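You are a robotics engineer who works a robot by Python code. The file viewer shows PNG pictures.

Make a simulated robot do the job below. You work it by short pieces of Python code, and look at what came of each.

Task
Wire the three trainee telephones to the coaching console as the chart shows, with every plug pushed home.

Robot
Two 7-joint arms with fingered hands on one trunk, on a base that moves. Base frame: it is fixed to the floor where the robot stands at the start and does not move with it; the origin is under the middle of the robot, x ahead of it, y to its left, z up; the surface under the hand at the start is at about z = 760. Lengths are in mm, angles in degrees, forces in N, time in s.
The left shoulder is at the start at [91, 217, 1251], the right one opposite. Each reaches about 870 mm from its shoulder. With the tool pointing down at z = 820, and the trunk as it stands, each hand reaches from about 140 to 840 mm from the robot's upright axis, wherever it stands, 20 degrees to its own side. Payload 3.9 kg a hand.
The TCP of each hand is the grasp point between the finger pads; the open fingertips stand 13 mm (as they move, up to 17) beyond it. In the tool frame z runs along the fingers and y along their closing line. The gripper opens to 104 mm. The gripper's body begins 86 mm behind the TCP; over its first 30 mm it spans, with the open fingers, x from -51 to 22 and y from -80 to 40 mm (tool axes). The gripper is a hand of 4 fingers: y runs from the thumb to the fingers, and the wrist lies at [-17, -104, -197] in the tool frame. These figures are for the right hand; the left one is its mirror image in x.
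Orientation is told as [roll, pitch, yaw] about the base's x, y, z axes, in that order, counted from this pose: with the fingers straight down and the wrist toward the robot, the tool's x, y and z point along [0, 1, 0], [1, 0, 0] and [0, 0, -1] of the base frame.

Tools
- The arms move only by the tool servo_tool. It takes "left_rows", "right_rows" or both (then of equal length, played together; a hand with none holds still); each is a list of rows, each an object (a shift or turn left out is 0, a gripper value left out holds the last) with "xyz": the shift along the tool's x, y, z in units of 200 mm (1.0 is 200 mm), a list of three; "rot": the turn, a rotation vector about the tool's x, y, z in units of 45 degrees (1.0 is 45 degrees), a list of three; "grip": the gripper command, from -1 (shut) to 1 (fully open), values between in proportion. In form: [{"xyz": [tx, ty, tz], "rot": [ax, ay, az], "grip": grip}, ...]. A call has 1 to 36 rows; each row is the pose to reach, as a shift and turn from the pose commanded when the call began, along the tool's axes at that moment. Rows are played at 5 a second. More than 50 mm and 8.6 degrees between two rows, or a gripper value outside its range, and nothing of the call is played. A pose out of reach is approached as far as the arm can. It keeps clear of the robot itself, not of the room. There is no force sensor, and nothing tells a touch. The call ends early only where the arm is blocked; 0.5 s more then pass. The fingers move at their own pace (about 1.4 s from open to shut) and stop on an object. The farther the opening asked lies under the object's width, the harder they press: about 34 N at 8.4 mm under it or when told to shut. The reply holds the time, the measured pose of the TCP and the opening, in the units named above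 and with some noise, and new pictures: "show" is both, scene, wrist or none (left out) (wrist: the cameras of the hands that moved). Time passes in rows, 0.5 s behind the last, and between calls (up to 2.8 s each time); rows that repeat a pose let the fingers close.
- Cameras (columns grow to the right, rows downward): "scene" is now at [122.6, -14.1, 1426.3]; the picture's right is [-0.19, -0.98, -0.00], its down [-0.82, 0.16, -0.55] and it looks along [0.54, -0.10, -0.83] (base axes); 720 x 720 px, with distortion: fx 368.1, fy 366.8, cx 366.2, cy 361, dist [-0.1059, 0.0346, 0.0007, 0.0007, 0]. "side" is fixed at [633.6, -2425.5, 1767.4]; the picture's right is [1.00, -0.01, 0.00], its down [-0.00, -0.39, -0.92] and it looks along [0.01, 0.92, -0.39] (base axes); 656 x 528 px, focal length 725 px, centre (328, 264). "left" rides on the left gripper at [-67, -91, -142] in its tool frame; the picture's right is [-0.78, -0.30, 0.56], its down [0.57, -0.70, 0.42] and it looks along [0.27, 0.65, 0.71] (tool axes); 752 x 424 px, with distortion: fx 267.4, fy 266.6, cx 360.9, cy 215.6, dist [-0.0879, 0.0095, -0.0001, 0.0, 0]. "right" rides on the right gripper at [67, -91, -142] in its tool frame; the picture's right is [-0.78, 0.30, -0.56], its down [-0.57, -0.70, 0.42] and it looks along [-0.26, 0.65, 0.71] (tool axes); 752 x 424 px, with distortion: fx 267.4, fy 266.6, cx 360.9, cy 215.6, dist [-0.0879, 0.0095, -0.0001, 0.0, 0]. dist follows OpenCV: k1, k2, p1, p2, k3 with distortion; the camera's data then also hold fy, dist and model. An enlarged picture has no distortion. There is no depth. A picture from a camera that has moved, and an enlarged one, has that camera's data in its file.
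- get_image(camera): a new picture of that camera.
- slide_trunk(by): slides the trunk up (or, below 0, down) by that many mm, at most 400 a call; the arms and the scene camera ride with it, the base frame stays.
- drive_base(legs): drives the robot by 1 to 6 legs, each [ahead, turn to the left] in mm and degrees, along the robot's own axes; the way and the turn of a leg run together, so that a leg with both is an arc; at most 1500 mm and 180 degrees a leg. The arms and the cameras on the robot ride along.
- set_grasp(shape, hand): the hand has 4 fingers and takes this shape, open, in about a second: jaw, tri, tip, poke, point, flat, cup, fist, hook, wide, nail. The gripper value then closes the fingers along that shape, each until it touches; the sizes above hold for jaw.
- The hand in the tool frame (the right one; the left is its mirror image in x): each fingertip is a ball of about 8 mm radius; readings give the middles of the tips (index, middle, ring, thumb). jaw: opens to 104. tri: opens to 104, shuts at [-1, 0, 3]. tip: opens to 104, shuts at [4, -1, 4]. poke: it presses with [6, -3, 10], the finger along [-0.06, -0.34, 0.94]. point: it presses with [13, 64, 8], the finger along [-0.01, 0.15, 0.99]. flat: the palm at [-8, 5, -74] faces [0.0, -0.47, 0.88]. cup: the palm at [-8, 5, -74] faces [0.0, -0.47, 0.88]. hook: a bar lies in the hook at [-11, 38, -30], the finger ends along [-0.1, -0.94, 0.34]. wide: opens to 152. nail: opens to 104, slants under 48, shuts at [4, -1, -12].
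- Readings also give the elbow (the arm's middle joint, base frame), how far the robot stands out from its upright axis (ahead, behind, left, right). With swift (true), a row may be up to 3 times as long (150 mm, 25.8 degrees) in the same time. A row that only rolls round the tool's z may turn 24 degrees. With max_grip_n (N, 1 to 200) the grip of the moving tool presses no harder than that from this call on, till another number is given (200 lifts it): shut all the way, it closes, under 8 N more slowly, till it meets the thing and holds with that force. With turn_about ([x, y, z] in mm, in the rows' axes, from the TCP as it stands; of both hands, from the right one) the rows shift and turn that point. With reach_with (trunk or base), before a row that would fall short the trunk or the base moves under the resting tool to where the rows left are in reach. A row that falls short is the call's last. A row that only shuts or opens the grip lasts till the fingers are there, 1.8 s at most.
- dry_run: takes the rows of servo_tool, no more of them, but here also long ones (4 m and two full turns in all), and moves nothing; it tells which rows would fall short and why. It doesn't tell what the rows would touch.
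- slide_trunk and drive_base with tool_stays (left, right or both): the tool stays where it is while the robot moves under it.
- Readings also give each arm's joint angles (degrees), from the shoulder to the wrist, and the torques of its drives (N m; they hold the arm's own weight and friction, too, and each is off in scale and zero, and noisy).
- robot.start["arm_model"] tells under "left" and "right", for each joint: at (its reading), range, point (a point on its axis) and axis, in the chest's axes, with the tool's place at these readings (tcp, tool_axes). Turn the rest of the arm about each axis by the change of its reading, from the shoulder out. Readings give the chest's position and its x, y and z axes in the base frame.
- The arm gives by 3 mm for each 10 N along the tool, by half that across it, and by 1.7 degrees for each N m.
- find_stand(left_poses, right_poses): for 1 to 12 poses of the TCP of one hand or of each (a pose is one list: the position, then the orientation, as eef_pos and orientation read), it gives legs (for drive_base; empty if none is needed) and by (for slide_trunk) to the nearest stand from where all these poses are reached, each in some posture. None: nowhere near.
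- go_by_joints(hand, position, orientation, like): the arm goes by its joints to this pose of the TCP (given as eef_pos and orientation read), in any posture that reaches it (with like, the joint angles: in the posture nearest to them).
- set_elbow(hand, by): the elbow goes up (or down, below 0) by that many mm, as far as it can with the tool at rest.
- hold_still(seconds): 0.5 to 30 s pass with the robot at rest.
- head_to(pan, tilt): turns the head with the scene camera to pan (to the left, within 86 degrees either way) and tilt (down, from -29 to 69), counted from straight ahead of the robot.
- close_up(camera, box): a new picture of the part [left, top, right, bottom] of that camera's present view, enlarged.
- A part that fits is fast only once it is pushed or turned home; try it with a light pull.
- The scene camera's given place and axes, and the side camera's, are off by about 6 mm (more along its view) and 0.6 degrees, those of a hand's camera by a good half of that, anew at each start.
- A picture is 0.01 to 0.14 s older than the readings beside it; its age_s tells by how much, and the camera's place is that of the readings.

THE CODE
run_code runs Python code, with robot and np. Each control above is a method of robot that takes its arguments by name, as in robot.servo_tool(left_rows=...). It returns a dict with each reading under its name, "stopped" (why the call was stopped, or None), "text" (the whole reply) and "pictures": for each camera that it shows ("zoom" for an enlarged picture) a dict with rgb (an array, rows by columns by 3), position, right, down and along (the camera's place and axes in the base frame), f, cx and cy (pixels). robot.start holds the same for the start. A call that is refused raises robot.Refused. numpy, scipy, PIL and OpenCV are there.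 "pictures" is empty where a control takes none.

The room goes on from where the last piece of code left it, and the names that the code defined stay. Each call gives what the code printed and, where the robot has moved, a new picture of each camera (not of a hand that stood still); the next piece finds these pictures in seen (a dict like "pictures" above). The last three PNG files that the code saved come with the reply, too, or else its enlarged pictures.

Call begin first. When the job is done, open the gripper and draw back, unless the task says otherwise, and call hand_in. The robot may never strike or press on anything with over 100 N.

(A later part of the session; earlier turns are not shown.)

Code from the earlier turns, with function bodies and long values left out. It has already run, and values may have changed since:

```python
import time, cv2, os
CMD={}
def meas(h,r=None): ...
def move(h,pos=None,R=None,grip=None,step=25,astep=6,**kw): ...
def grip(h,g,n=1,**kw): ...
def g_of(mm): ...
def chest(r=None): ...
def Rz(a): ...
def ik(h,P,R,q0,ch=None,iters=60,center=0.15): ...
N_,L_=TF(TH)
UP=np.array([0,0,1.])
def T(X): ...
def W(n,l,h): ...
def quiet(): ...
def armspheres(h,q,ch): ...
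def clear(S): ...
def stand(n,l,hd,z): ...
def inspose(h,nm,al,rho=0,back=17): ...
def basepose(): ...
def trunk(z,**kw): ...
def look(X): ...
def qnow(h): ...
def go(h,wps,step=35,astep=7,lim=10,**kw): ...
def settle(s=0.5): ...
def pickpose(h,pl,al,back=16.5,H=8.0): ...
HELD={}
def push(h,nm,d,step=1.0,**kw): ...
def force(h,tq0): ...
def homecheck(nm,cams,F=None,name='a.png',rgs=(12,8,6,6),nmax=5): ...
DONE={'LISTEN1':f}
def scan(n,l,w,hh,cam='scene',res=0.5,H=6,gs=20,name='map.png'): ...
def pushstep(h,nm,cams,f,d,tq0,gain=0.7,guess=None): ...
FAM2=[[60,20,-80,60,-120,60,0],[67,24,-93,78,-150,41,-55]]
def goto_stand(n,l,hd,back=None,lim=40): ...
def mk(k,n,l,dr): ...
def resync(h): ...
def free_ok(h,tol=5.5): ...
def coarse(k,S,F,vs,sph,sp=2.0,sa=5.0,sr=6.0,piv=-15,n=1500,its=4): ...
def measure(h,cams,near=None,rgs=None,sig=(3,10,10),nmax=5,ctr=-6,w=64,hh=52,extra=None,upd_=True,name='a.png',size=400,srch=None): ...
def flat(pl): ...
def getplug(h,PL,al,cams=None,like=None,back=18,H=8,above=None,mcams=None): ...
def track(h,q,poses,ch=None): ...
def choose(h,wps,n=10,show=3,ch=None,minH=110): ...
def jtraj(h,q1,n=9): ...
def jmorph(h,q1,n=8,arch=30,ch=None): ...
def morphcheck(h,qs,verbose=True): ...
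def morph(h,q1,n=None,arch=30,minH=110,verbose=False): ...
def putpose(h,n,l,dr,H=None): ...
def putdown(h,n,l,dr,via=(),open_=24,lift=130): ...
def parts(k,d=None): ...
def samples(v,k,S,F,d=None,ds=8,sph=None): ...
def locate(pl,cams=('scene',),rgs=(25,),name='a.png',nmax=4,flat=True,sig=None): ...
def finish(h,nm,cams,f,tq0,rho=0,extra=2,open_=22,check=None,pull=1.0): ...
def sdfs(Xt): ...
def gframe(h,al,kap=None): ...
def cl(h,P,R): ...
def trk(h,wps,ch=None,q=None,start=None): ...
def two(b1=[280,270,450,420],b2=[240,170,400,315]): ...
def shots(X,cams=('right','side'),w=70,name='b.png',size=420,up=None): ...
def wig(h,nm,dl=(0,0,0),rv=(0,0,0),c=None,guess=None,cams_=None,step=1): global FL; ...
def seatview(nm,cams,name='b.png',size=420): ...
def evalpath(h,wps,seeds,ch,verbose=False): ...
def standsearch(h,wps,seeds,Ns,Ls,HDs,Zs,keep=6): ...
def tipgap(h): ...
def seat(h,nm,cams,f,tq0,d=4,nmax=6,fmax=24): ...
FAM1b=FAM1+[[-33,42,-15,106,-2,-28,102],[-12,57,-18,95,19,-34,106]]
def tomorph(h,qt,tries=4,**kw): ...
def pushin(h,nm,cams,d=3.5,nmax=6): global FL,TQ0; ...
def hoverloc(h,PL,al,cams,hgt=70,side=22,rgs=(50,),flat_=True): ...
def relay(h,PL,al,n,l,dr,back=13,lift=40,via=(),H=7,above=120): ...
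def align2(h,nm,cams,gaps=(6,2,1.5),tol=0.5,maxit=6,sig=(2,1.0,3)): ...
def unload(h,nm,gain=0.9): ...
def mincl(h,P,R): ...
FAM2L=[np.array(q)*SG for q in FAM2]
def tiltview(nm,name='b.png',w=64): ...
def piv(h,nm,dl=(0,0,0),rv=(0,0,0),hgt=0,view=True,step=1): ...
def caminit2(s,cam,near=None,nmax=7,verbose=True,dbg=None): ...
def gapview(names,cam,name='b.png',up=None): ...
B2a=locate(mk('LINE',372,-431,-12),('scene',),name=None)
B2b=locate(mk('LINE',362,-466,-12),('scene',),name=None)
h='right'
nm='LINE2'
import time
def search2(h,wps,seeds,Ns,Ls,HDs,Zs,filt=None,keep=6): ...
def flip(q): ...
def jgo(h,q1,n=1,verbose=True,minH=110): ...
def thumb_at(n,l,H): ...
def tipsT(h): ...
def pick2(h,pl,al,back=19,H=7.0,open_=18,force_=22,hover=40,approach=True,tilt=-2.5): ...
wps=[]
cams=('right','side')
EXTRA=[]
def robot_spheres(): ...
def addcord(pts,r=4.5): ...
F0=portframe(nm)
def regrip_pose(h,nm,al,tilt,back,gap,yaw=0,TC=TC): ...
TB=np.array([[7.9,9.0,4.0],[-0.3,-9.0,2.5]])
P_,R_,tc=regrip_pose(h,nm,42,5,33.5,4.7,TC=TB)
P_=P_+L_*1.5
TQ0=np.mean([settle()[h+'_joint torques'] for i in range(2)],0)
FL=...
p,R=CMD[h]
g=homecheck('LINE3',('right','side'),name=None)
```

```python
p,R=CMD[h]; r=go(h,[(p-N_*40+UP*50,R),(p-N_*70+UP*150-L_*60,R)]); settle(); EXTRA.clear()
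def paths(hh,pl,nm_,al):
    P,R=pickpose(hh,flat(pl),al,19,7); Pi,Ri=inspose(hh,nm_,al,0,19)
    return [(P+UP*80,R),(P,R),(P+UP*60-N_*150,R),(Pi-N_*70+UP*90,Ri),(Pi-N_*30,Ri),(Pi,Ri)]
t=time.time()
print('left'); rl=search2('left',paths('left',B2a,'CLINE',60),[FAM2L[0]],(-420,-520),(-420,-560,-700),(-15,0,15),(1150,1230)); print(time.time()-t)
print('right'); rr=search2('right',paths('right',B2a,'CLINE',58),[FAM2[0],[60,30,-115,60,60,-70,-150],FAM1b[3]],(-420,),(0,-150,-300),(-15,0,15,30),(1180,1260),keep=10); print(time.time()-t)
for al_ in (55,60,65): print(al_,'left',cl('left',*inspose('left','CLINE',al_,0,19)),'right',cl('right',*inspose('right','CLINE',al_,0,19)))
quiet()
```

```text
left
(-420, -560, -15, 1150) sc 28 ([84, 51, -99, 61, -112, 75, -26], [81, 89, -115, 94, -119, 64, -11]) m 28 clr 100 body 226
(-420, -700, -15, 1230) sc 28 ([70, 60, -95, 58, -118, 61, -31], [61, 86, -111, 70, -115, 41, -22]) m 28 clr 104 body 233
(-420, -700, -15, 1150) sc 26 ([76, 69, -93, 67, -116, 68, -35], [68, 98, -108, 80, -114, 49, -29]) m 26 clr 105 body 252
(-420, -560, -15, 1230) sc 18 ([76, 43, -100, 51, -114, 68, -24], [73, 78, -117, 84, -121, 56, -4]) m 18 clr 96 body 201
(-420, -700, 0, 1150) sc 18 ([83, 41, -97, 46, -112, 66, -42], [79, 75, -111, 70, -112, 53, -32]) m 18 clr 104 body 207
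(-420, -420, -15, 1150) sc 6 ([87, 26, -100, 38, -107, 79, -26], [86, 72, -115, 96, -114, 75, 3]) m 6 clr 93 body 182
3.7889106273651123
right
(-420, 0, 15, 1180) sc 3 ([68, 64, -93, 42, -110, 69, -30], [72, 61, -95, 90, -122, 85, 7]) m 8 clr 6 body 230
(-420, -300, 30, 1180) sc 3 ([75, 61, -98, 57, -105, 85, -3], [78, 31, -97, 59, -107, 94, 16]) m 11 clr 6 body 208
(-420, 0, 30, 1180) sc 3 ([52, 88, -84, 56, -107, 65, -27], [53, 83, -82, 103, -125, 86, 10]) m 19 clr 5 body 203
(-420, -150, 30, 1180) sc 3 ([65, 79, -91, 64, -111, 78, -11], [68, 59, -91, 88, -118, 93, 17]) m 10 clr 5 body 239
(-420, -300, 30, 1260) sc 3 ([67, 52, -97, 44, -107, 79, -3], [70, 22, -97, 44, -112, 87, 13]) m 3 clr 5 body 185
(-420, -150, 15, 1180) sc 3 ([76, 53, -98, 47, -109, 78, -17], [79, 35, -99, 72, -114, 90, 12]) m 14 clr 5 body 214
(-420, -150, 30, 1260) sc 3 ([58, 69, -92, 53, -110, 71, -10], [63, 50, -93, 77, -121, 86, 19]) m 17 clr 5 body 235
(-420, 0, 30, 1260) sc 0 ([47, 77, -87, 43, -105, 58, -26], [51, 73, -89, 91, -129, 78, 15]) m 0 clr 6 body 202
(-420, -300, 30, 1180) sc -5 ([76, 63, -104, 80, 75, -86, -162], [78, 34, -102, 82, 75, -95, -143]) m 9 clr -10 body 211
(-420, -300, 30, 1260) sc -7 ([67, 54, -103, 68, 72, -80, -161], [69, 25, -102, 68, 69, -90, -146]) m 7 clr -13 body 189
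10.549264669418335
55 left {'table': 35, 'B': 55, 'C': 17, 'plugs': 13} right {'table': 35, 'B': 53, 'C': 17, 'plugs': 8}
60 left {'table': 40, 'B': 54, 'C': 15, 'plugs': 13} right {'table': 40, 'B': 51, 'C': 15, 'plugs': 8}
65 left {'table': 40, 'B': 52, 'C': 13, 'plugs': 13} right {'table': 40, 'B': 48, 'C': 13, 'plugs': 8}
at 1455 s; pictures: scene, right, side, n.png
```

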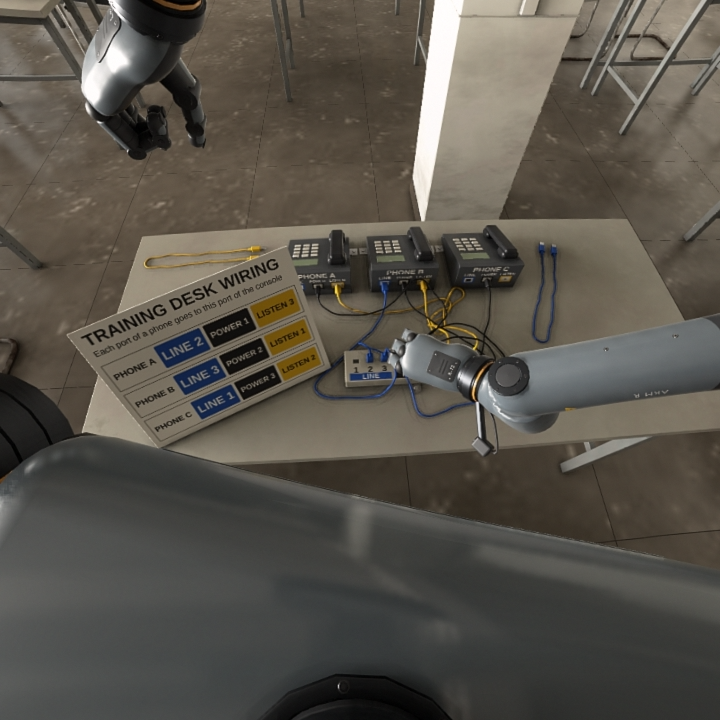

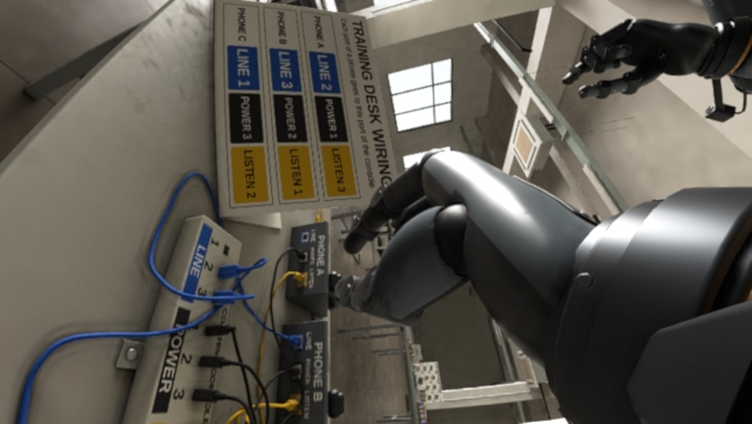

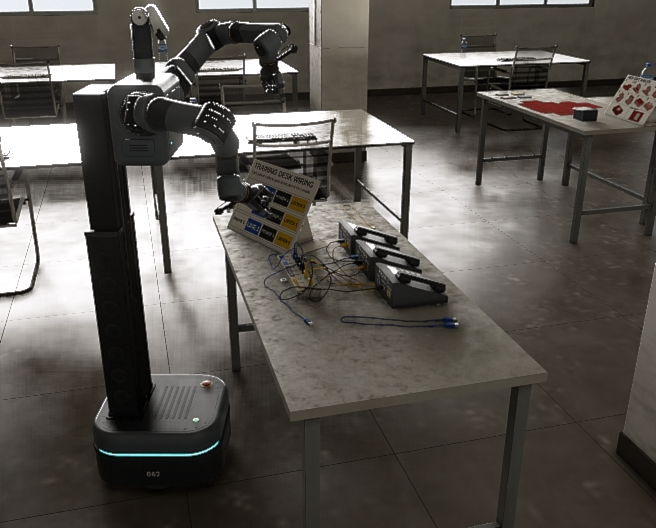

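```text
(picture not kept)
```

```python
look(W(-170,-700,-400))
shots(W(-170,-700,-380),('scene','side'),w=900,size=650,name='a.png')
rl=search2('left',paths('left',B2a,'CLINE',60),[FAM2L[0]],(-400,-450),(-400,-460,-520),(-45,-35,-25),(1150,1210))
Pi1,Ri1=inspose('right','LINE1',55,0,19); P,R=pickpose('right',flat(B2b),55,19,7)
print('right pick B2b'); rr=search2('right',[(P+UP*120,R),(P,R)],[[60,30,-115,60,60,-70,-150],FAM1b[3],FAM1b[1]],(-410,),(0,-150,-300,-450),(-30,-15,0,15,30),(1130,1200,1280),keep=10,filt=lambda q:q[5]<0)
```

```text
Python died in this piece (out of memory, or a crash in a library). The names are as they were before it; the robot is as its last call left it.
at 1457 s; pictures: scene, side, 4472_zoom.png, 4473_zoom.png
```

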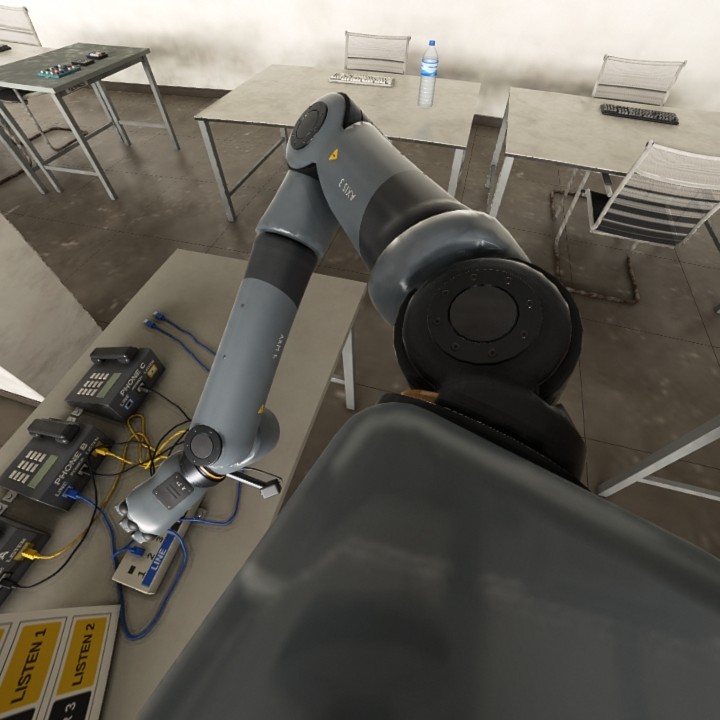

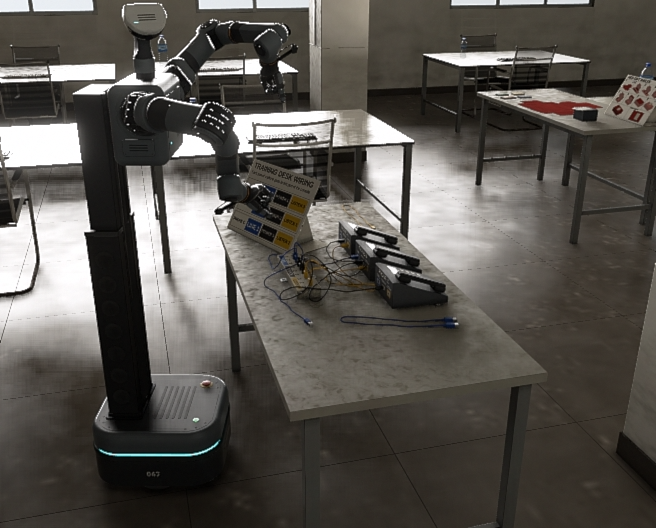

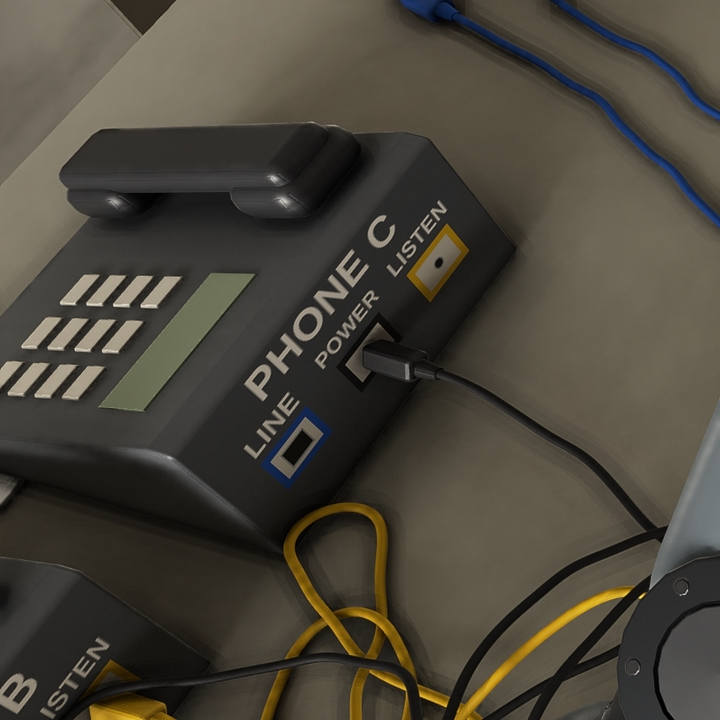

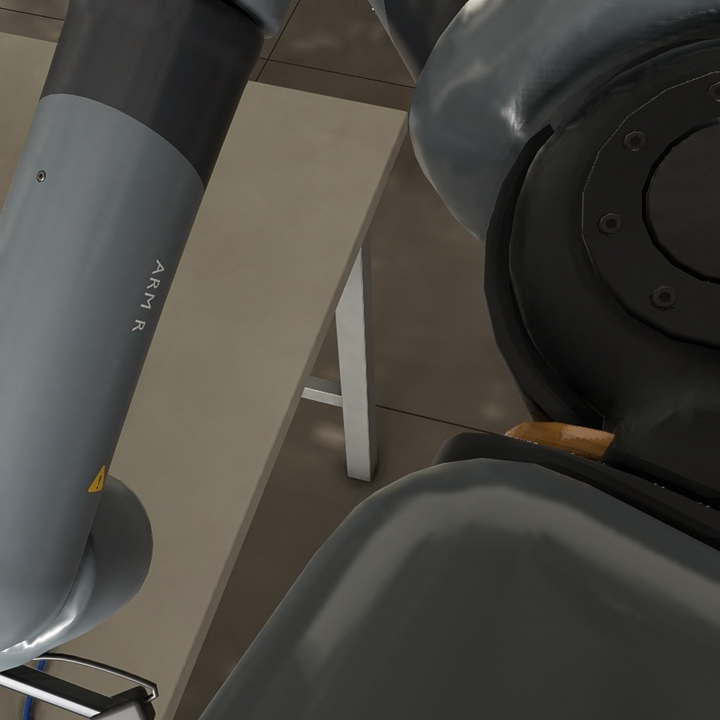

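```python
settle(); pic=robot.get_image(camera='scene')['pictures']['scene']
def ray(pic,u,v):
    K=np.array([[pic['f'],0,pic['cx']],[0,pic.get('fy',pic['f']),pic['cy']],[0,0,1.]]); x=cv2.undistortPoints(np.array([[[u,v]]],float),K,np.array(pic.get('dist',[0,0,0,0,0]),float))[0,0]
    return np.array(pic['position']),np.array(pic['along'])+x[0]*np.array(pic['right'])+x[1]*np.array(pic['down'])
o,d=ray(pic,351,409); print('leg foot',T(o+d*(0-o[2])/d[2]).round())
pic=robot.get_image(camera='side')['pictures']['side']
for u,v,z in ((93,440,200),(230,420,200),(205,452,200),(110,452,200)): 
    o,d=ray(pic,u,v); X=o+d*(z-o[2])/d[2]; p_,hd_=basepose(); print('base pt',((X-np.r_[p_,0])@Rz(hd_)).round())
rl=search2('left',paths('left',B2a,'CLINE',60),[FAM2L[0]],(-400,-450),(-400,-460,-520),(-45,-35,-25),(1150,1210))
Pi1,Ri1=inspose('right','LINE1',55,0,19); P,R=pickpose('right',flat(B2b),55,19,7)
print('right pick B2b'); rr=search2('right',[(P+UP*120,R),(P,R)],[[60,30,-115,60,60,-70,-150],FAM1b[3],FAM1b[1]],(-410,),(0,-150,-300,-450),(-30,-15,0,15,30),(1130,1200,1280),keep=10,filt=lambda q:q[5]<0); quiet()
```

```text
leg foot [-144. -720. -761.]
base pt [-219. -180.  200.]
base pt [250. -57. 200.]
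base pt [ 188. -246.  200.]
base pt [-139. -248.  200.]
(-450, -520, -25, 1150) sc 27 ([80, 59, -97, 60, -112, 76, -25], [77, 97, -113, 95, -118, 64, -9]) m 27 clr 99 body 237
(-450, -460, -25, 1150) sc 25 ([82, 49, -99, 52, -110, 78, -24], [81, 90, -114, 96, -117, 69, -3]) m 25 clr 96 body 222
(-450, -460, -35, 1210) sc 25 ([72, 62, -96, 59, -113, 74, -18], [66, 96, -113, 94, -120, 60, 4]) m 25 clr 92 body 237
(-450, -520, -35, 1210) sc 22 ([68, 70, -94, 65, -115, 71, -20], [60, 101, -111, 92, -120, 54, -1]) m 22 clr 95 body 252
(-450, -520, -25, 1210) sc 22 ([75, 53, -98, 53, -113, 71, -24], [70, 88, -114, 87, -119, 58, -3]) m 22 clr 96 body 221
(-400, -520, -25, 1210) sc 21 ([75, 60, -98, 70, -116, 74, -14], [70, 93, -116, 99, -125, 60, 4]) m 21 clr 92 body 222
right pick B2b
(-410, -450, 30, 1130) sc 1 ([91, 54, -107, 80, 85, -96, -154], [79, 44, -110, 68, 82, -87, -153]) m 18 clr 2 body 227
(-410, -300, 30, 1200) sc 1 ([76, 73, -104, 92, 71, -87, -157], [65, 59, -107, 75, 68, -77, -154]) m 15 clr 1 body 251
(-410, -300, 30, 1130) sc 0 ([84, 78, -105, 97, 74, -93, -160], [74, 67, -108, 86, 71, -82, -154]) m 12 clr 1 body 261
(-410, -450, 30, 1200) sc -0 ([82, 49, -106, 74, 81, -92, -153], [70, 34, -108, 53, 78, -82, -155]) m 17 clr -0 body 209
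(-410, -300, 30, 1280) sc -1 ([67, 64, -103, 82, 67, -81, -155], [56, 46, -105, 56, 67, -70, -156]) m 16 clr -1 body 222
(-410, -150, 30, 1200) sc -2 ([65, 90, -99, 94, 63, -78, -167], [56, 75, -103, 79, 61, -67, -161]) m 5 clr -5 body 274
(-410, -150, 30, 1280) sc -3 ([58, 80, -101, 85, 62, -71, -162], [48, 61, -104, 61, 63, -60, -161]) m 10 clr -5 body 251
(-410, -300, 15, 1130) sc -3 ([91, 51, -108, 80, 79, -91, -164], [80, 41, -111, 67, 75, -81, -161]) m 8 clr -5 body 223
(-410, -150, 30, 1130) sc -4 ([71, 96, -98, 99, 66, -84, -171], [62, 84, -103, 89, 63, -73, -163]) m 1 clr -7 body 282
(-410, -300, 15, 1200) sc -4 ([84, 46, -108, 74, 75, -86, -162], [71, 31, -110, 53, 73, -77, -163]) m 9 clr -7 body 204
at 1458 s; pictures: scene, side, n.png
```

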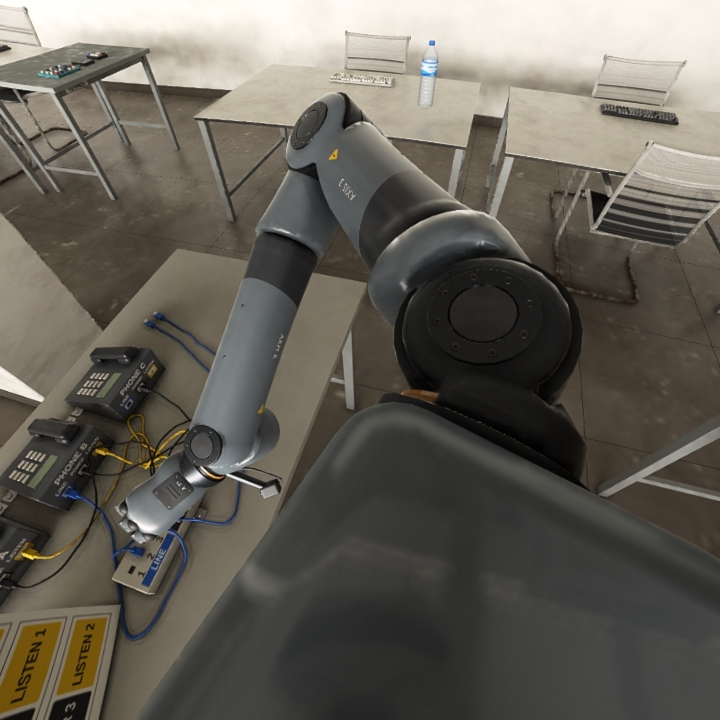

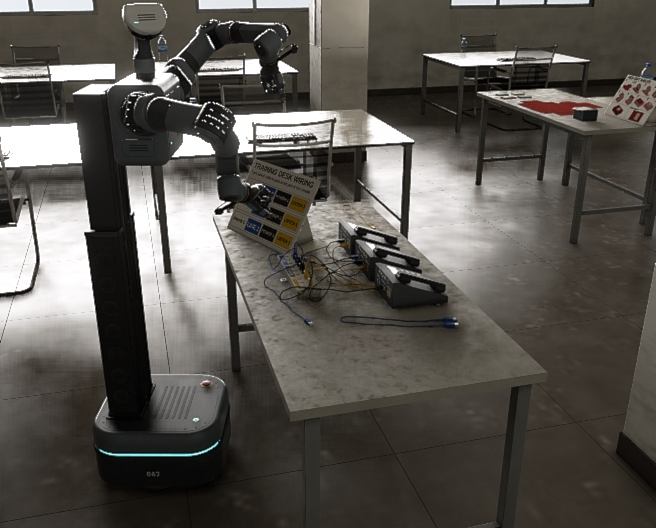

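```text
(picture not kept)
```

```python
for al_ in (50,55,60,65,70,75,80):
    o=[]
    for back in (19,34,40):
        P_,R_=inspose('left','ALINE',al_,0,back); c=cl('left',P_,R_); o.append((back,c.get('chart'),c.get('A'),c.get('plugs')))
    print(al_,o)
look(W(-60,-300,0)); B3a=locate(mk('LINE',-55,-341,-71),('scene','side'),rgs=(50,))
P,R=pickpose('left',flat(B3a),62,19,7); Pi,Ri=inspose('left','ALINE',64,0,19)
print('pick'); r1=search2('left',[(P+UP*150,R),(P,R)],[[100,20,-110,95,-116,74,5]],(-450,-550,-620),(-100,-200,-300,-400),(-30,-15,0),(1150,1230),keep=8)
print('ins'); r2=search2('left',[(W(120,120,230),Ri),(Pi-N_*15-L_*30+UP*45,Ri),(Pi-N_*16,Ri),(Pi,Ri)],[FAM2L[0]],(-400,-450),(-100,-200,-300),(-15,0,10),(1180,1230,1280),keep=8)
```

```text
50 [(19, 2, 18, 13), (34, -6, 33, 18), (40, -8, 39, 20)]
55 [(19, 7, 17, 13), (34, -1, 32, 18), (40, -4, 38, 19)]
60 [(19, 13, 15, 13), (34, 4, 30, 17), (40, 1, 36, 19)]
65 [(19, 19, 13, 13), (34, 10, 28, 16), (40, 6, 34, 19)]
70 [(19, 27, 12, 14), (34, 16, 27, 16), (40, 12, 33, 19)]
75 [(19, 35, 10, 14), (34, 24, 25, 15), (40, 20, 31, 18)]
80 [(19, 44, 6, 14), (34, 33, 21, 15), (40, 28, 27, 17)]
Traceback (most recent call last):
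  File "code89", line 4, in locate
    X=pl['S']-pl['F'][:,0]*11; sph=robot_spheres(); cs=[Cam(c,X,nmax,verbose=False) for c in cams]
                                                        ~~~^^^^^^^^^^^^^^^^^^^^^^^^
  File "code207", line 5, in caminit2
    caminit0(s,cam,near,nmax,verbose,dbg)
    ~~~~~~~~^^^^^^^^^^^^^^^^^^^^^^^^^^^^^
  File "code55", line 59, in caminit
    if ob: s.x,m=refine(b,ob); s.n=len(ob)
                 ~~~~~~^^^^^^
  File "code20", line 5, in refine
    ns=np.array([camR(z).T@ray(z,uv)[1] for z,uv,X in obs]); Xs=np.array([o[2] for o in obs])
                           ~~~^^^^^^
TypeError: ray() missing 1 required positional argument: 'v'
at 1459 s; pictures: scene, side, 4481_zoom.png, 4482_zoom.png
```

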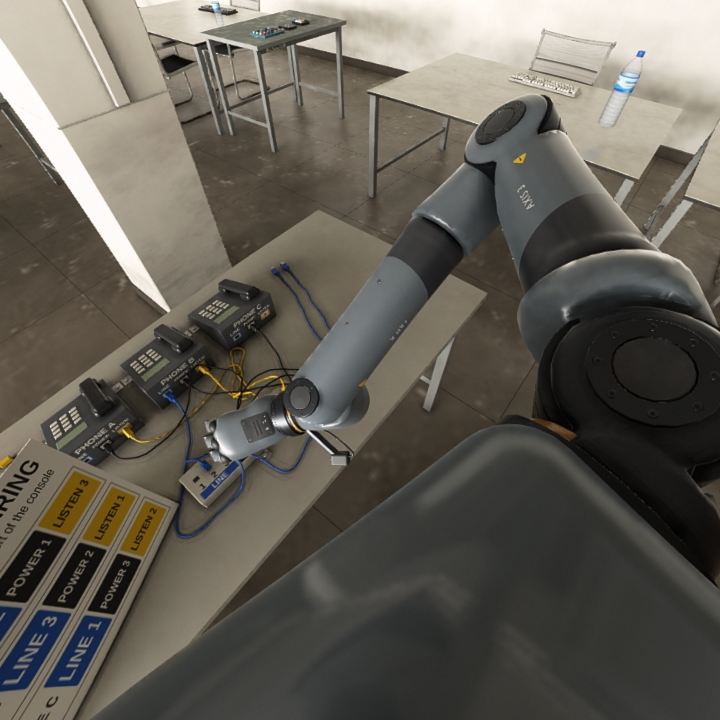

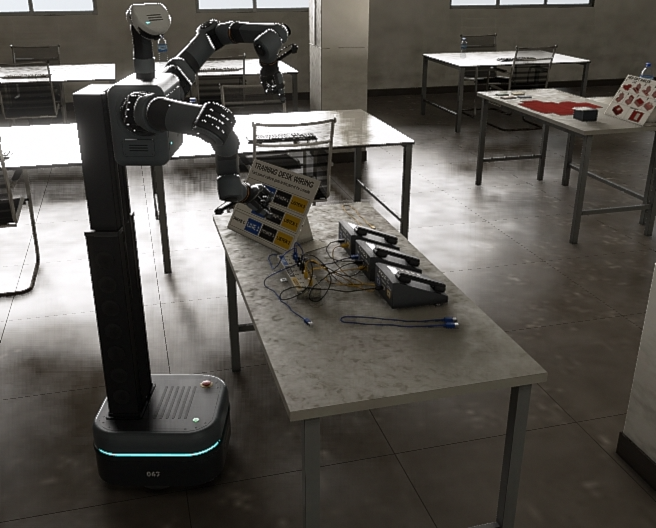

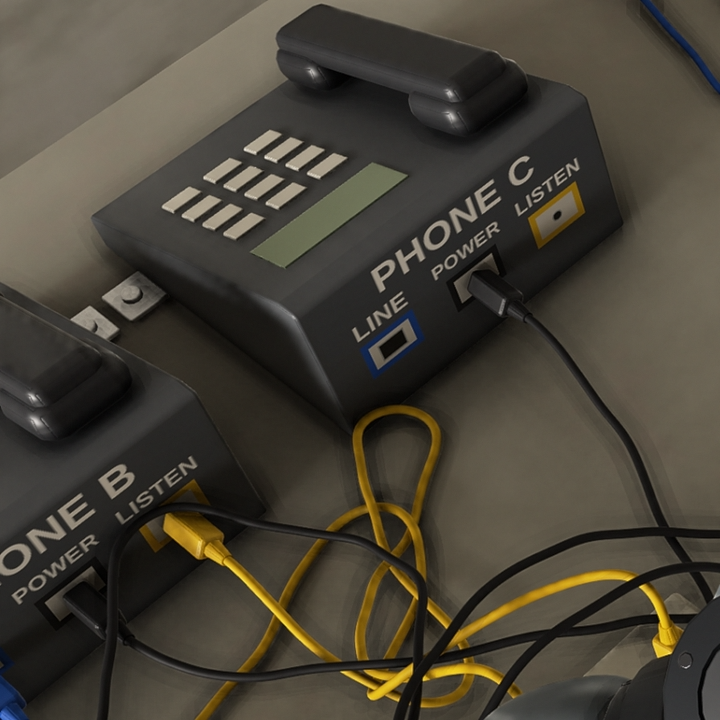

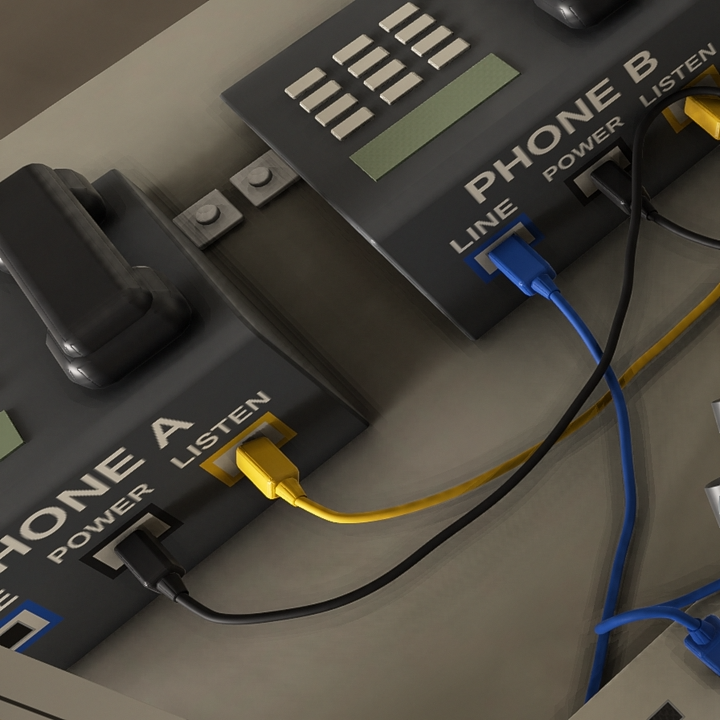

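```python
import linecache,re
hits=[]
for k,v in list(linecache.cache.items()):
    if k.startswith('code') and len(v)>=3:
        src=''.join(v[2])
        for m_ in re.finditer(r'^def ray\(.*?(?=^\S)',src,re.S|re.M): hits.append((k,m_.group(0)))
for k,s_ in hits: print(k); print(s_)
quiet()
```

```text
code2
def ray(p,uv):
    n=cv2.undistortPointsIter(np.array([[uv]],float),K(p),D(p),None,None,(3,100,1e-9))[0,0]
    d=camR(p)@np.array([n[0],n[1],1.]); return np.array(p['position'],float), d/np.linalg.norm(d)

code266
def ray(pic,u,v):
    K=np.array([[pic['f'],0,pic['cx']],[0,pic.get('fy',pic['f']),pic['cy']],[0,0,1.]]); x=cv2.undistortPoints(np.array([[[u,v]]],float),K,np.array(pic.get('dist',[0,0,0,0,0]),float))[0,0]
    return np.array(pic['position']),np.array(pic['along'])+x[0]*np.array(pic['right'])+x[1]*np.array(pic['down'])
at 1459 s; pictures: n.png
```

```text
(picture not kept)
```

```python
exec(hits[0][1])
defs={}
for k,v in list(linecache.cache.items()):
    if k.startswith('code') and len(v)>=3:
        for m_ in re.finditer(r'^def (\w+)\(',''.join(v[2]),re.M): defs.setdefault(m_.group(1),[]).append(k)
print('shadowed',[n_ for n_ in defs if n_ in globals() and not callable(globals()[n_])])
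print({n_:defs[n_] for n_ in ('flip','paths','search2','jgo','thumb_at','tipsT','pick2','regrip_pose','gapview','addcord') if len(defs.get(n_,[]))>1})
h='right'; back_=[(P_+UP*20,R_) for P_,R_ in wps[:9][::-1]]; Rx=wps[0][1]
back_+=[(W(-200,-400,300),Rz(-15)@Rx),(W(-320,-480,340),Rz(-30)@Rx)]
trk(h,back_); quiet()
```

```text
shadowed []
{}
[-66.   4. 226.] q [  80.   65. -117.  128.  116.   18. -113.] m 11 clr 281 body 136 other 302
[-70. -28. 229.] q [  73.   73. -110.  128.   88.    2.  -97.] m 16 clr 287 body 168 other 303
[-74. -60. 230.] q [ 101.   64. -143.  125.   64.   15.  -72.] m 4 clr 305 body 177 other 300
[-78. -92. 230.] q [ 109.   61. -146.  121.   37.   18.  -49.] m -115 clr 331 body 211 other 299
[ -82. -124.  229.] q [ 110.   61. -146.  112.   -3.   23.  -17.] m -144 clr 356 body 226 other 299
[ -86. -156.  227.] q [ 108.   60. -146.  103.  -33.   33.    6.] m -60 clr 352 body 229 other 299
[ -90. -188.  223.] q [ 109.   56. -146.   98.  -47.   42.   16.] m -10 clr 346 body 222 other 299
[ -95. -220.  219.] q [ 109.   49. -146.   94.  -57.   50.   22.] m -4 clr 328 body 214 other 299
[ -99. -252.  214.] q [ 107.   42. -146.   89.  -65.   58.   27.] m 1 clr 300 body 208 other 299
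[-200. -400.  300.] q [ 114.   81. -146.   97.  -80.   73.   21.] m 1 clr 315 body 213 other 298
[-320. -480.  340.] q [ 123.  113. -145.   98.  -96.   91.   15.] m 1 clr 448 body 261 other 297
at 1459 s; pictures: n.png
```

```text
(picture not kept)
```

```python
def swing(h,angs,up=0,out=1.0):
    p,R=CMD[h]; c,C=chest(); sh=c+C@np.array([0,-217 if h=='right' else 217,0.]); w=[]
    for i,a in enumerate(angs):
        t=(i+1)/len(angs); d=Rz(a)@(p-sh); d[:2]*=1+(out-1)*t; w.append((sh+d+UP*up*t,Rz(a)@R))
    return w
sw=swing('right',(-15,-30,-45,-60,-70),up=100,out=1.25); q=trk('right',sw)
r=go('right',sw); settle(); print(qnow('right'))
B3a=locate(mk('LINE',-55,-341,-71),('scene','side'),rgs=(50,))
P,R=pickpose('left',flat(B3a),66,19,7); Pi,Ri=inspose('left','ALINE',70,0,19)
print('pick'); r1=search2('left',[(P+UP*150,R),(P,R)],[[100,20,-110,95,-116,74,5]],(-450,-550,-620),(-100,-200,-300,-400),(-30,-15,0),(1150,1230),keep=8)
print('ins'); r2=search2('left',[(W(120,120,230),Ri),(Pi-N_*15-L_*30+UP*45,Ri),(Pi-N_*16,Ri),(Pi,Ri)],[FAM2L[0]],(-400,-450),(-100,-200,-300),(-15,0,10),(1180,1230,1280),keep=8)
```

```text
[-62. -82. 253.] q [  82.   76. -116.  134.  146.   33. -102.] m 10 clr 305 body 136 other 302
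[ -65. -216.  273.] q [  83.   92. -117.  132.  145.   29.  -96.] m 10 clr 325 body 173 other 302
[-105. -351.  293.] q [  82.  108. -118.  128.  142.   23.  -91.] m 12 clr 348 body 219 other 302
[-182. -476.  313.] q [  81.  122. -119.  123.  138.   18.  -83.] m 16 clr 378 body 271 other 302
[-250. -555.  333.] q [  82.  130. -120.  118.  135.   13.  -78.] m 17 clr 419 body 273 other 302
[  79.5  129.9 -117.9  118.2  134.6   13.7  -76.3]
plug at [ -54.8 -340.4    6.1] dir -75.2 pitch 0.4 roll -1.1 [(125, 0.5), (101, 0.1)]
pick
(-620, -100, -15, 1150) sc 40 ([104, 31, -100, 83, -108, 69, -43], [92, 18, -107, 72, -118, 60, -36]) m 40 clr 140 body 189
(-620, -200, 0, 1150) sc 39 ([105, 28, -98, 87, -109, 63, -50], [93, 16, -106, 76, -122, 55, -41]) m 39 clr 140 body 185
(-620, -100, -30, 1150) sc 39 ([100, 53, -100, 99, -112, 74, -36], [87, 40, -106, 89, -125, 65, -26]) m 39 clr 141 body 220
(-550, -200, 0, 1150) sc 38 ([110, 29, -99, 100, -110, 67, -38], [97, 16, -109, 89, -124, 61, -28]) m 38 clr 141 body 178
(-550, -100, -15, 1150) sc 37 ([109, 29, -101, 94, -106, 72, -32], [96, 16, -110, 83, -119, 65, -23]) m 37 clr 141 body 181
(-550, -100, -30, 1150) sc 36 ([105, 49, -103, 108, -110, 77, -25], [91, 36, -110, 97, -124, 70, -14]) m 36 clr 142 body 210
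(-620, -200, -15, 1150) sc 35 ([101, 50, -99, 102, -114, 69, -43], [88, 37, -106, 92, -129, 61, -32]) m 35 clr 141 body 215
(-620, -100, -15, 1230) sc 34 ([98, 25, -103, 79, -114, 65, -39], [82, 11, -110, 60, -124, 55, -35]) m 34 clr 140 body 177
ins
(-400, -200, -15, 1280) sc 9 ([63, 100, -83, 116, -115, 88, -14], [47, 79, -91, 68, -118, 55, -28]) m 27 clr 18 body 257
(-400, -100, -15, 1280) sc 9 ([82, 83, -98, 114, -109, 93, -1], [61, 72, -105, 76, -116, 62, -15]) m 22 clr 18 body 239
(-450, -100, -15, 1280) sc 8 ([83, 78, -99, 104, -108, 91, -7], [61, 65, -103, 62, -111, 61, -23]) m 24 clr 15 body 260
(-400, -200, -15, 1230) sc 7 ([66, 105, -78, 119, -111, 92, -18], [50, 86, -89, 77, -117, 60, -30]) m 23 clr 15 body 258
(-400, -200, 0, 1280) sc 7 ([85, 75, -99, 105, -112, 88, -15], [63, 57, -101, 56, -114, 57, -33]) m 27 clr 15 body 247
(-400, -100, 0, 1280) sc 7 ([94, 58, -106, 101, -103, 89, -3], [71, 49, -111, 62, -111, 63, -21]) m 26 clr 14 body 235
(-400, -100, -15, 1230) sc 7 ([88, 87, -97, 117, -105, 97, -4], [67, 78, -106, 83, -115, 65, -16]) m 18 clr 14 body 239
(-450, -200, -15, 1280) sc 7 ([69, 93, -87, 105, -114, 87, -19], [50, 70, -92, 53, -112, 54, -37]) m 28 clr 14 body 269
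at 1464 s; pictures: scene, right, side, a.png
```

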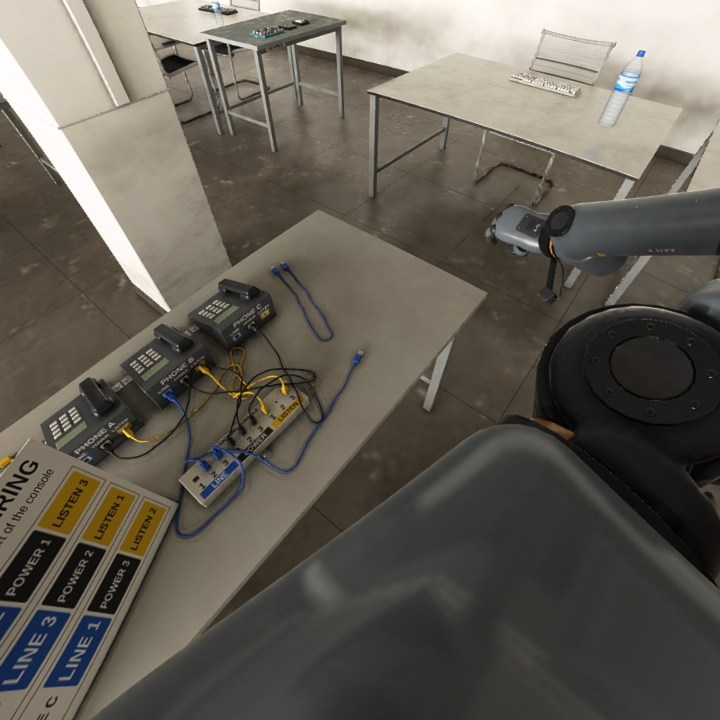

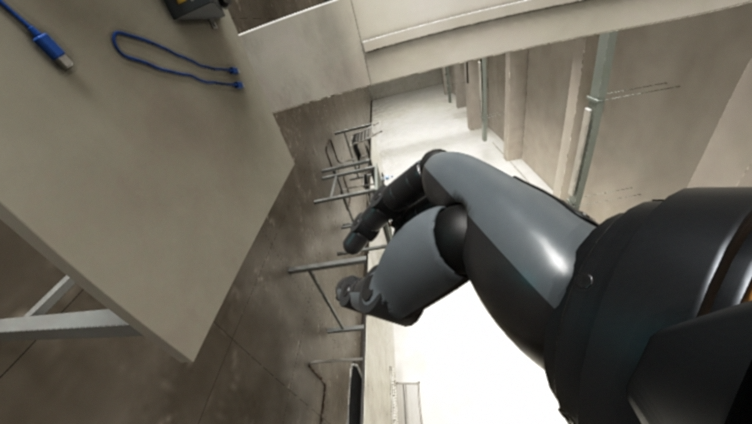

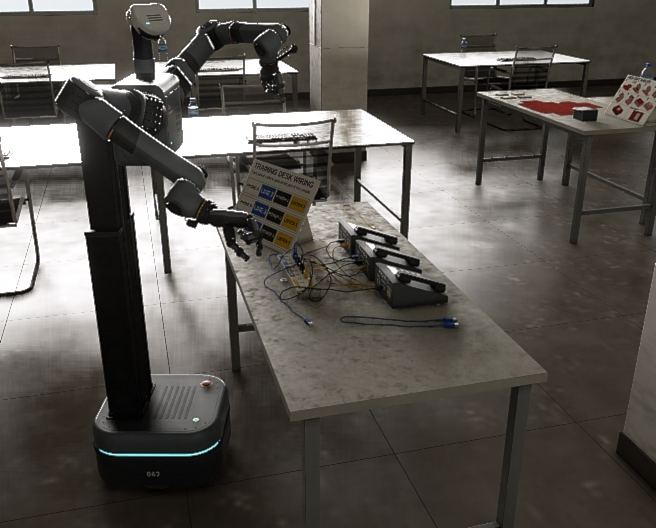

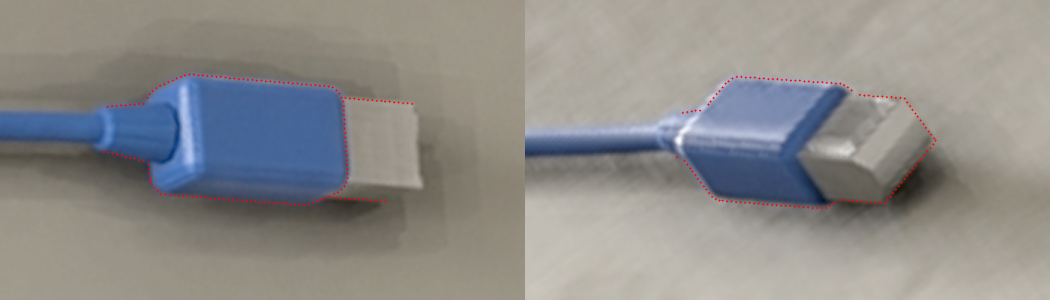

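```python
ch=stand(-400,-200,-15,1280)
def both(hh,P_,R_,ch,seed=[47,79,-91,68,-118,55,-28]):
    q,err,m,_=ik(hh,P_,R_,np.array(seed,float),ch); c=cl(hh,P_,R_); A=armspheres(hh,q,ch); ca=clear(A); i=np.argmin(sdfs(T(A[:,:3]))['chart']-A[:,3])
    return 'hand chart %s A %s plugs %s | arm %.0f %s #%d at %s'%(c.get('chart'),c.get('A'),c.get('plugs'),ca[0],ca[1],i,T(A[i,:3]).round())
for al_ in (65,72,78):
    for tl in (0,8):
        P_,R_,tc=regrip_pose('left','ALINE',al_,tl,19,16); print(al_,tl,'start',both('left',P_,R_,ch))
        P_,R_,tc=regrip_pose('left','ALINE',al_,tl,19,0); print(al_,tl,'home ',both('left',P_,R_,ch))
for al_,tl,yw in ((65,10,10),(65,10,-10),(72,10,10),(60,12,20)):
    P_,R_,tc=regrip_pose('left','ALINE',al_,tl,34,5,yaw=yw,TC=TB); print('boot',al_,tl,yw,both('left',P_,R_,ch),[T(P_+R_@t).round() for t in tc])
quiet()
```

```text
65 0 start hand chart 10 A 29 plugs 16 | arm 20 chart #24 at [136. 201. 274.]
65 0 home  hand chart 20 A 13 plugs 12 | arm 20 chart #23 at [132. 206. 291.]
65 8 start hand chart 22 A 26 plugs 14 | arm 25 chart #23 at [132. 199. 289.]
65 8 home  hand chart 33 A 10 plugs 12 | arm 26 chart #23 at [145. 199. 289.]
72 0 start hand chart 20 A 27 plugs 15 | arm 18 chart #23 at [136. 210. 296.]
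72 0 home  hand chart 31 A 11 plugs 13 | arm 20 chart #23 at [149. 210. 296.]
72 8 start hand chart 30 A 24 plugs 14 | arm 22 chart #23 at [148. 206. 294.]
72 8 home  hand chart 42 A 8 plugs 13 | arm 27 chart #23 at [161. 206. 294.]
78 0 start hand chart 29 A 24 plugs 14 | arm 20 chart #23 at [151. 212. 298.]
78 0 home  hand chart 41 A 8 plugs 13 | arm 25 chart #23 at [164. 212. 298.]
78 8 start hand chart 39 A 19 plugs 13 | arm 25 chart #23 at [162. 211. 296.]
78 8 home  hand chart 47 A 3 plugs 13 | arm 29 chart #22 at [156. 212. 312.]
boot 65 10 10 hand chart 31 A 29 plugs 11 | arm 57 chart #22 at [126. 165. 287.] [array([180., 280.,  40.]), array([181., 260.,  37.])]
boot 65 10 -10 hand chart 3 A 29 plugs 20 | arm -10 chart #26 at [160. 241. 271.] [array([180., 280.,  36.]), array([181., 260.,  40.])]
boot 72 10 10 hand chart 36 A 26 plugs 10 | arm 53 chart #22 at [141. 171. 293.] [array([180., 280.,  40.]), array([181., 260.,  37.])]
boot 60 12 20 hand chart 34 A 29 plugs 6 | arm 56 A #21 at [114. 131. 274.] [array([180., 279.,  41.]), array([181., 261.,  35.])]
at 1464 s; pictures: n.png
```

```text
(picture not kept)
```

```python
P_,R_,tc=regrip_pose('left','ALINE',72,8,19,0)
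r2=search2('left',[(W(120,120,230),R_),(P_-N_*15-L_*30+UP*45,R_),(P_-N_*16,R_),(P_,R_)],[FAM2L[0]],(-370,-400),(-200,-260,-320),(-25,-15,-5),(1260,1320),keep=6)
pic=robot.get_image(camera='scene')['pictures']['scene']
for uv in ((368,92),(650,185),(455,54)):
    o,d=ray(pic,uv); print('next table corner',T(o+d*(750-o[2])/d[2]).round())
r=goto_stand(-540,-190,-13)
print(T(meas('left')[0]),T(meas('right')[0])); quiet()
```

```text
(-370, -200, -25, 1320) sc 17 ([43, 111, -76, 120, -111, 81, -3], [30, 84, -85, 68, -112, 52, -20]) m 24 clr 34 body 243
(-370, -260, -25, 1320) sc 16 ([36, 118, -75, 117, -110, 71, -10], [25, 83, -83, 59, -106, 46, -30]) m 27 clr 31 body 274
(-370, -260, -25, 1260) sc 15 ([38, 127, -71, 121, -103, 74, -16], [28, 94, -83, 70, -105, 49, -30]) m 20 clr 31 body 268
(-400, -200, -25, 1320) sc 15 ([46, 107, -77, 114, -110, 82, -6], [33, 80, -85, 60, -109, 53, -26]) m 30 clr 31 body 271
(-370, -200, -25, 1260) sc 15 ([43, 119, -69, 124, -104, 84, -8], [31, 94, -81, 79, -111, 57, -21]) m 20 clr 30 body 243
(-370, -260, -15, 1320) sc 14 ([52, 103, -80, 113, -114, 82, -12], [38, 74, -86, 55, -112, 53, -33]) m 31 clr 28 body 271
next table corner [ 1129. -1902.   -11.]
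next table corner [ -470. -1858.   -11.]
next table corner [ 1124. -2952.   -11.]
legs [[0.0, -81.0], [350.0, 0.0], [0.0, 83.0]] sweep (np.float64(295.936458538019), 'chart')
stand [-540. -189.] -12.7 z 1348.0
[-39.53  -4.14 556.1 ] [-255.72 -889.6   332.3 ]
at 1474 s; pictures: scene, right, left, side, n.png
```

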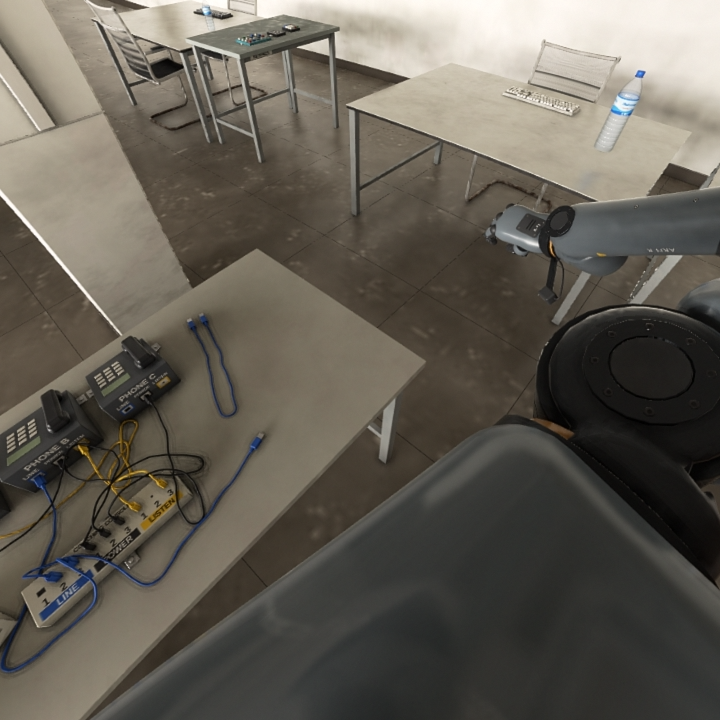

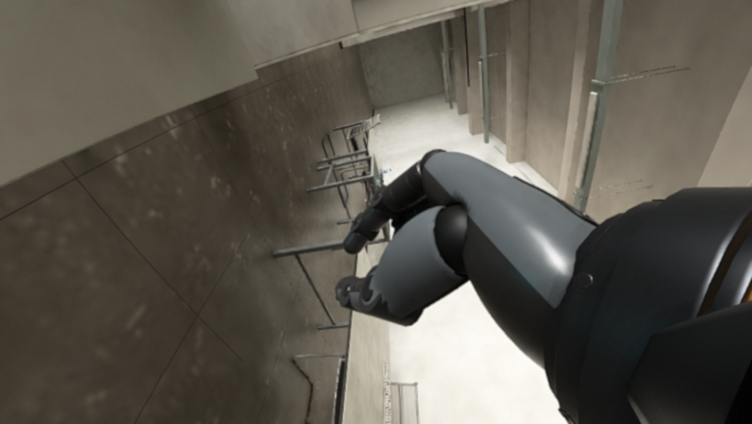

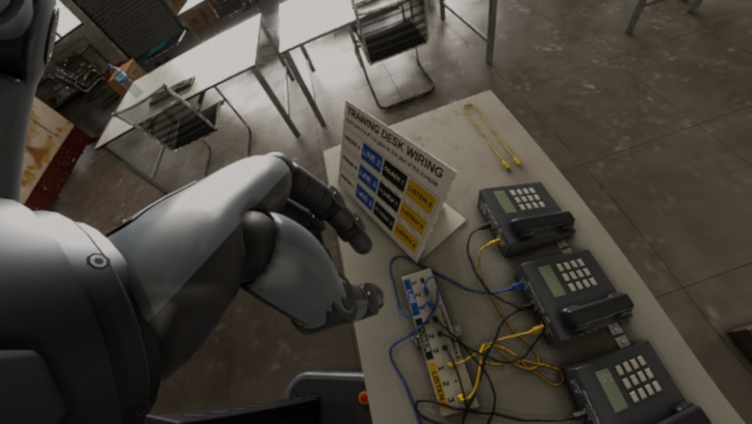

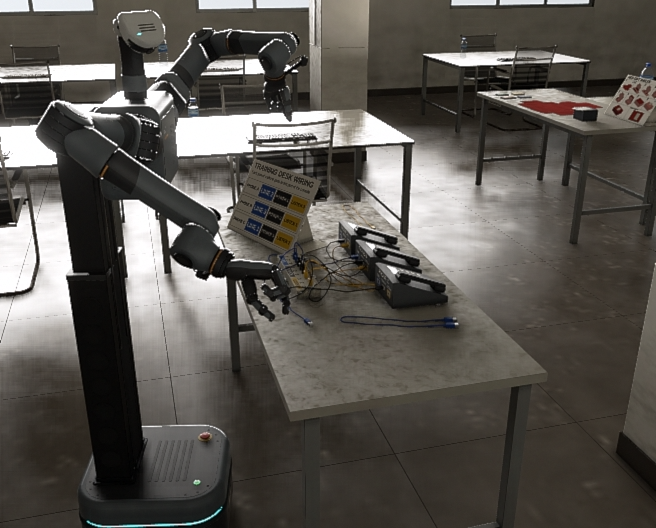

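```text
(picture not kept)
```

```python
trunk(1180); look(W(-30,-120,0)); scan(-20,-110,560,300,res=0.5,H=4,gs=50)
h='left'; nm='ALINE'; al=71
P,R=pickpose(h,flat(B3a),al,19,7); p,R0_=CMD[h]
w_=[(W(-40,-120,300),Rz(-30)@R0_),(P+UP*200,R),(P+UP*70,R),(P,R)]; q=trk(h,w_)
```

```text
[ -40. -120.  300.] q [ 115.   73. -100.  119.  -94.   95.  -30.] m 5 clr 399 body 185 other 303
[ -61. -317.  209.] q [ 108.   42.  -98.  108. -107.   77.  -37.] m 22 clr 346 body 181 other 231
[ -61. -317.   79.] q [  97.   31. -106.  101. -120.   71.  -27.] m 37 clr 217 body 187 other 272
[ -61. -317.    9.] q [  90.   24. -110.   93. -126.   68.  -24.] m 37 clr 147 body 187 other 305
at 1478 s; pictures: scene, right, left, side, map.png
```

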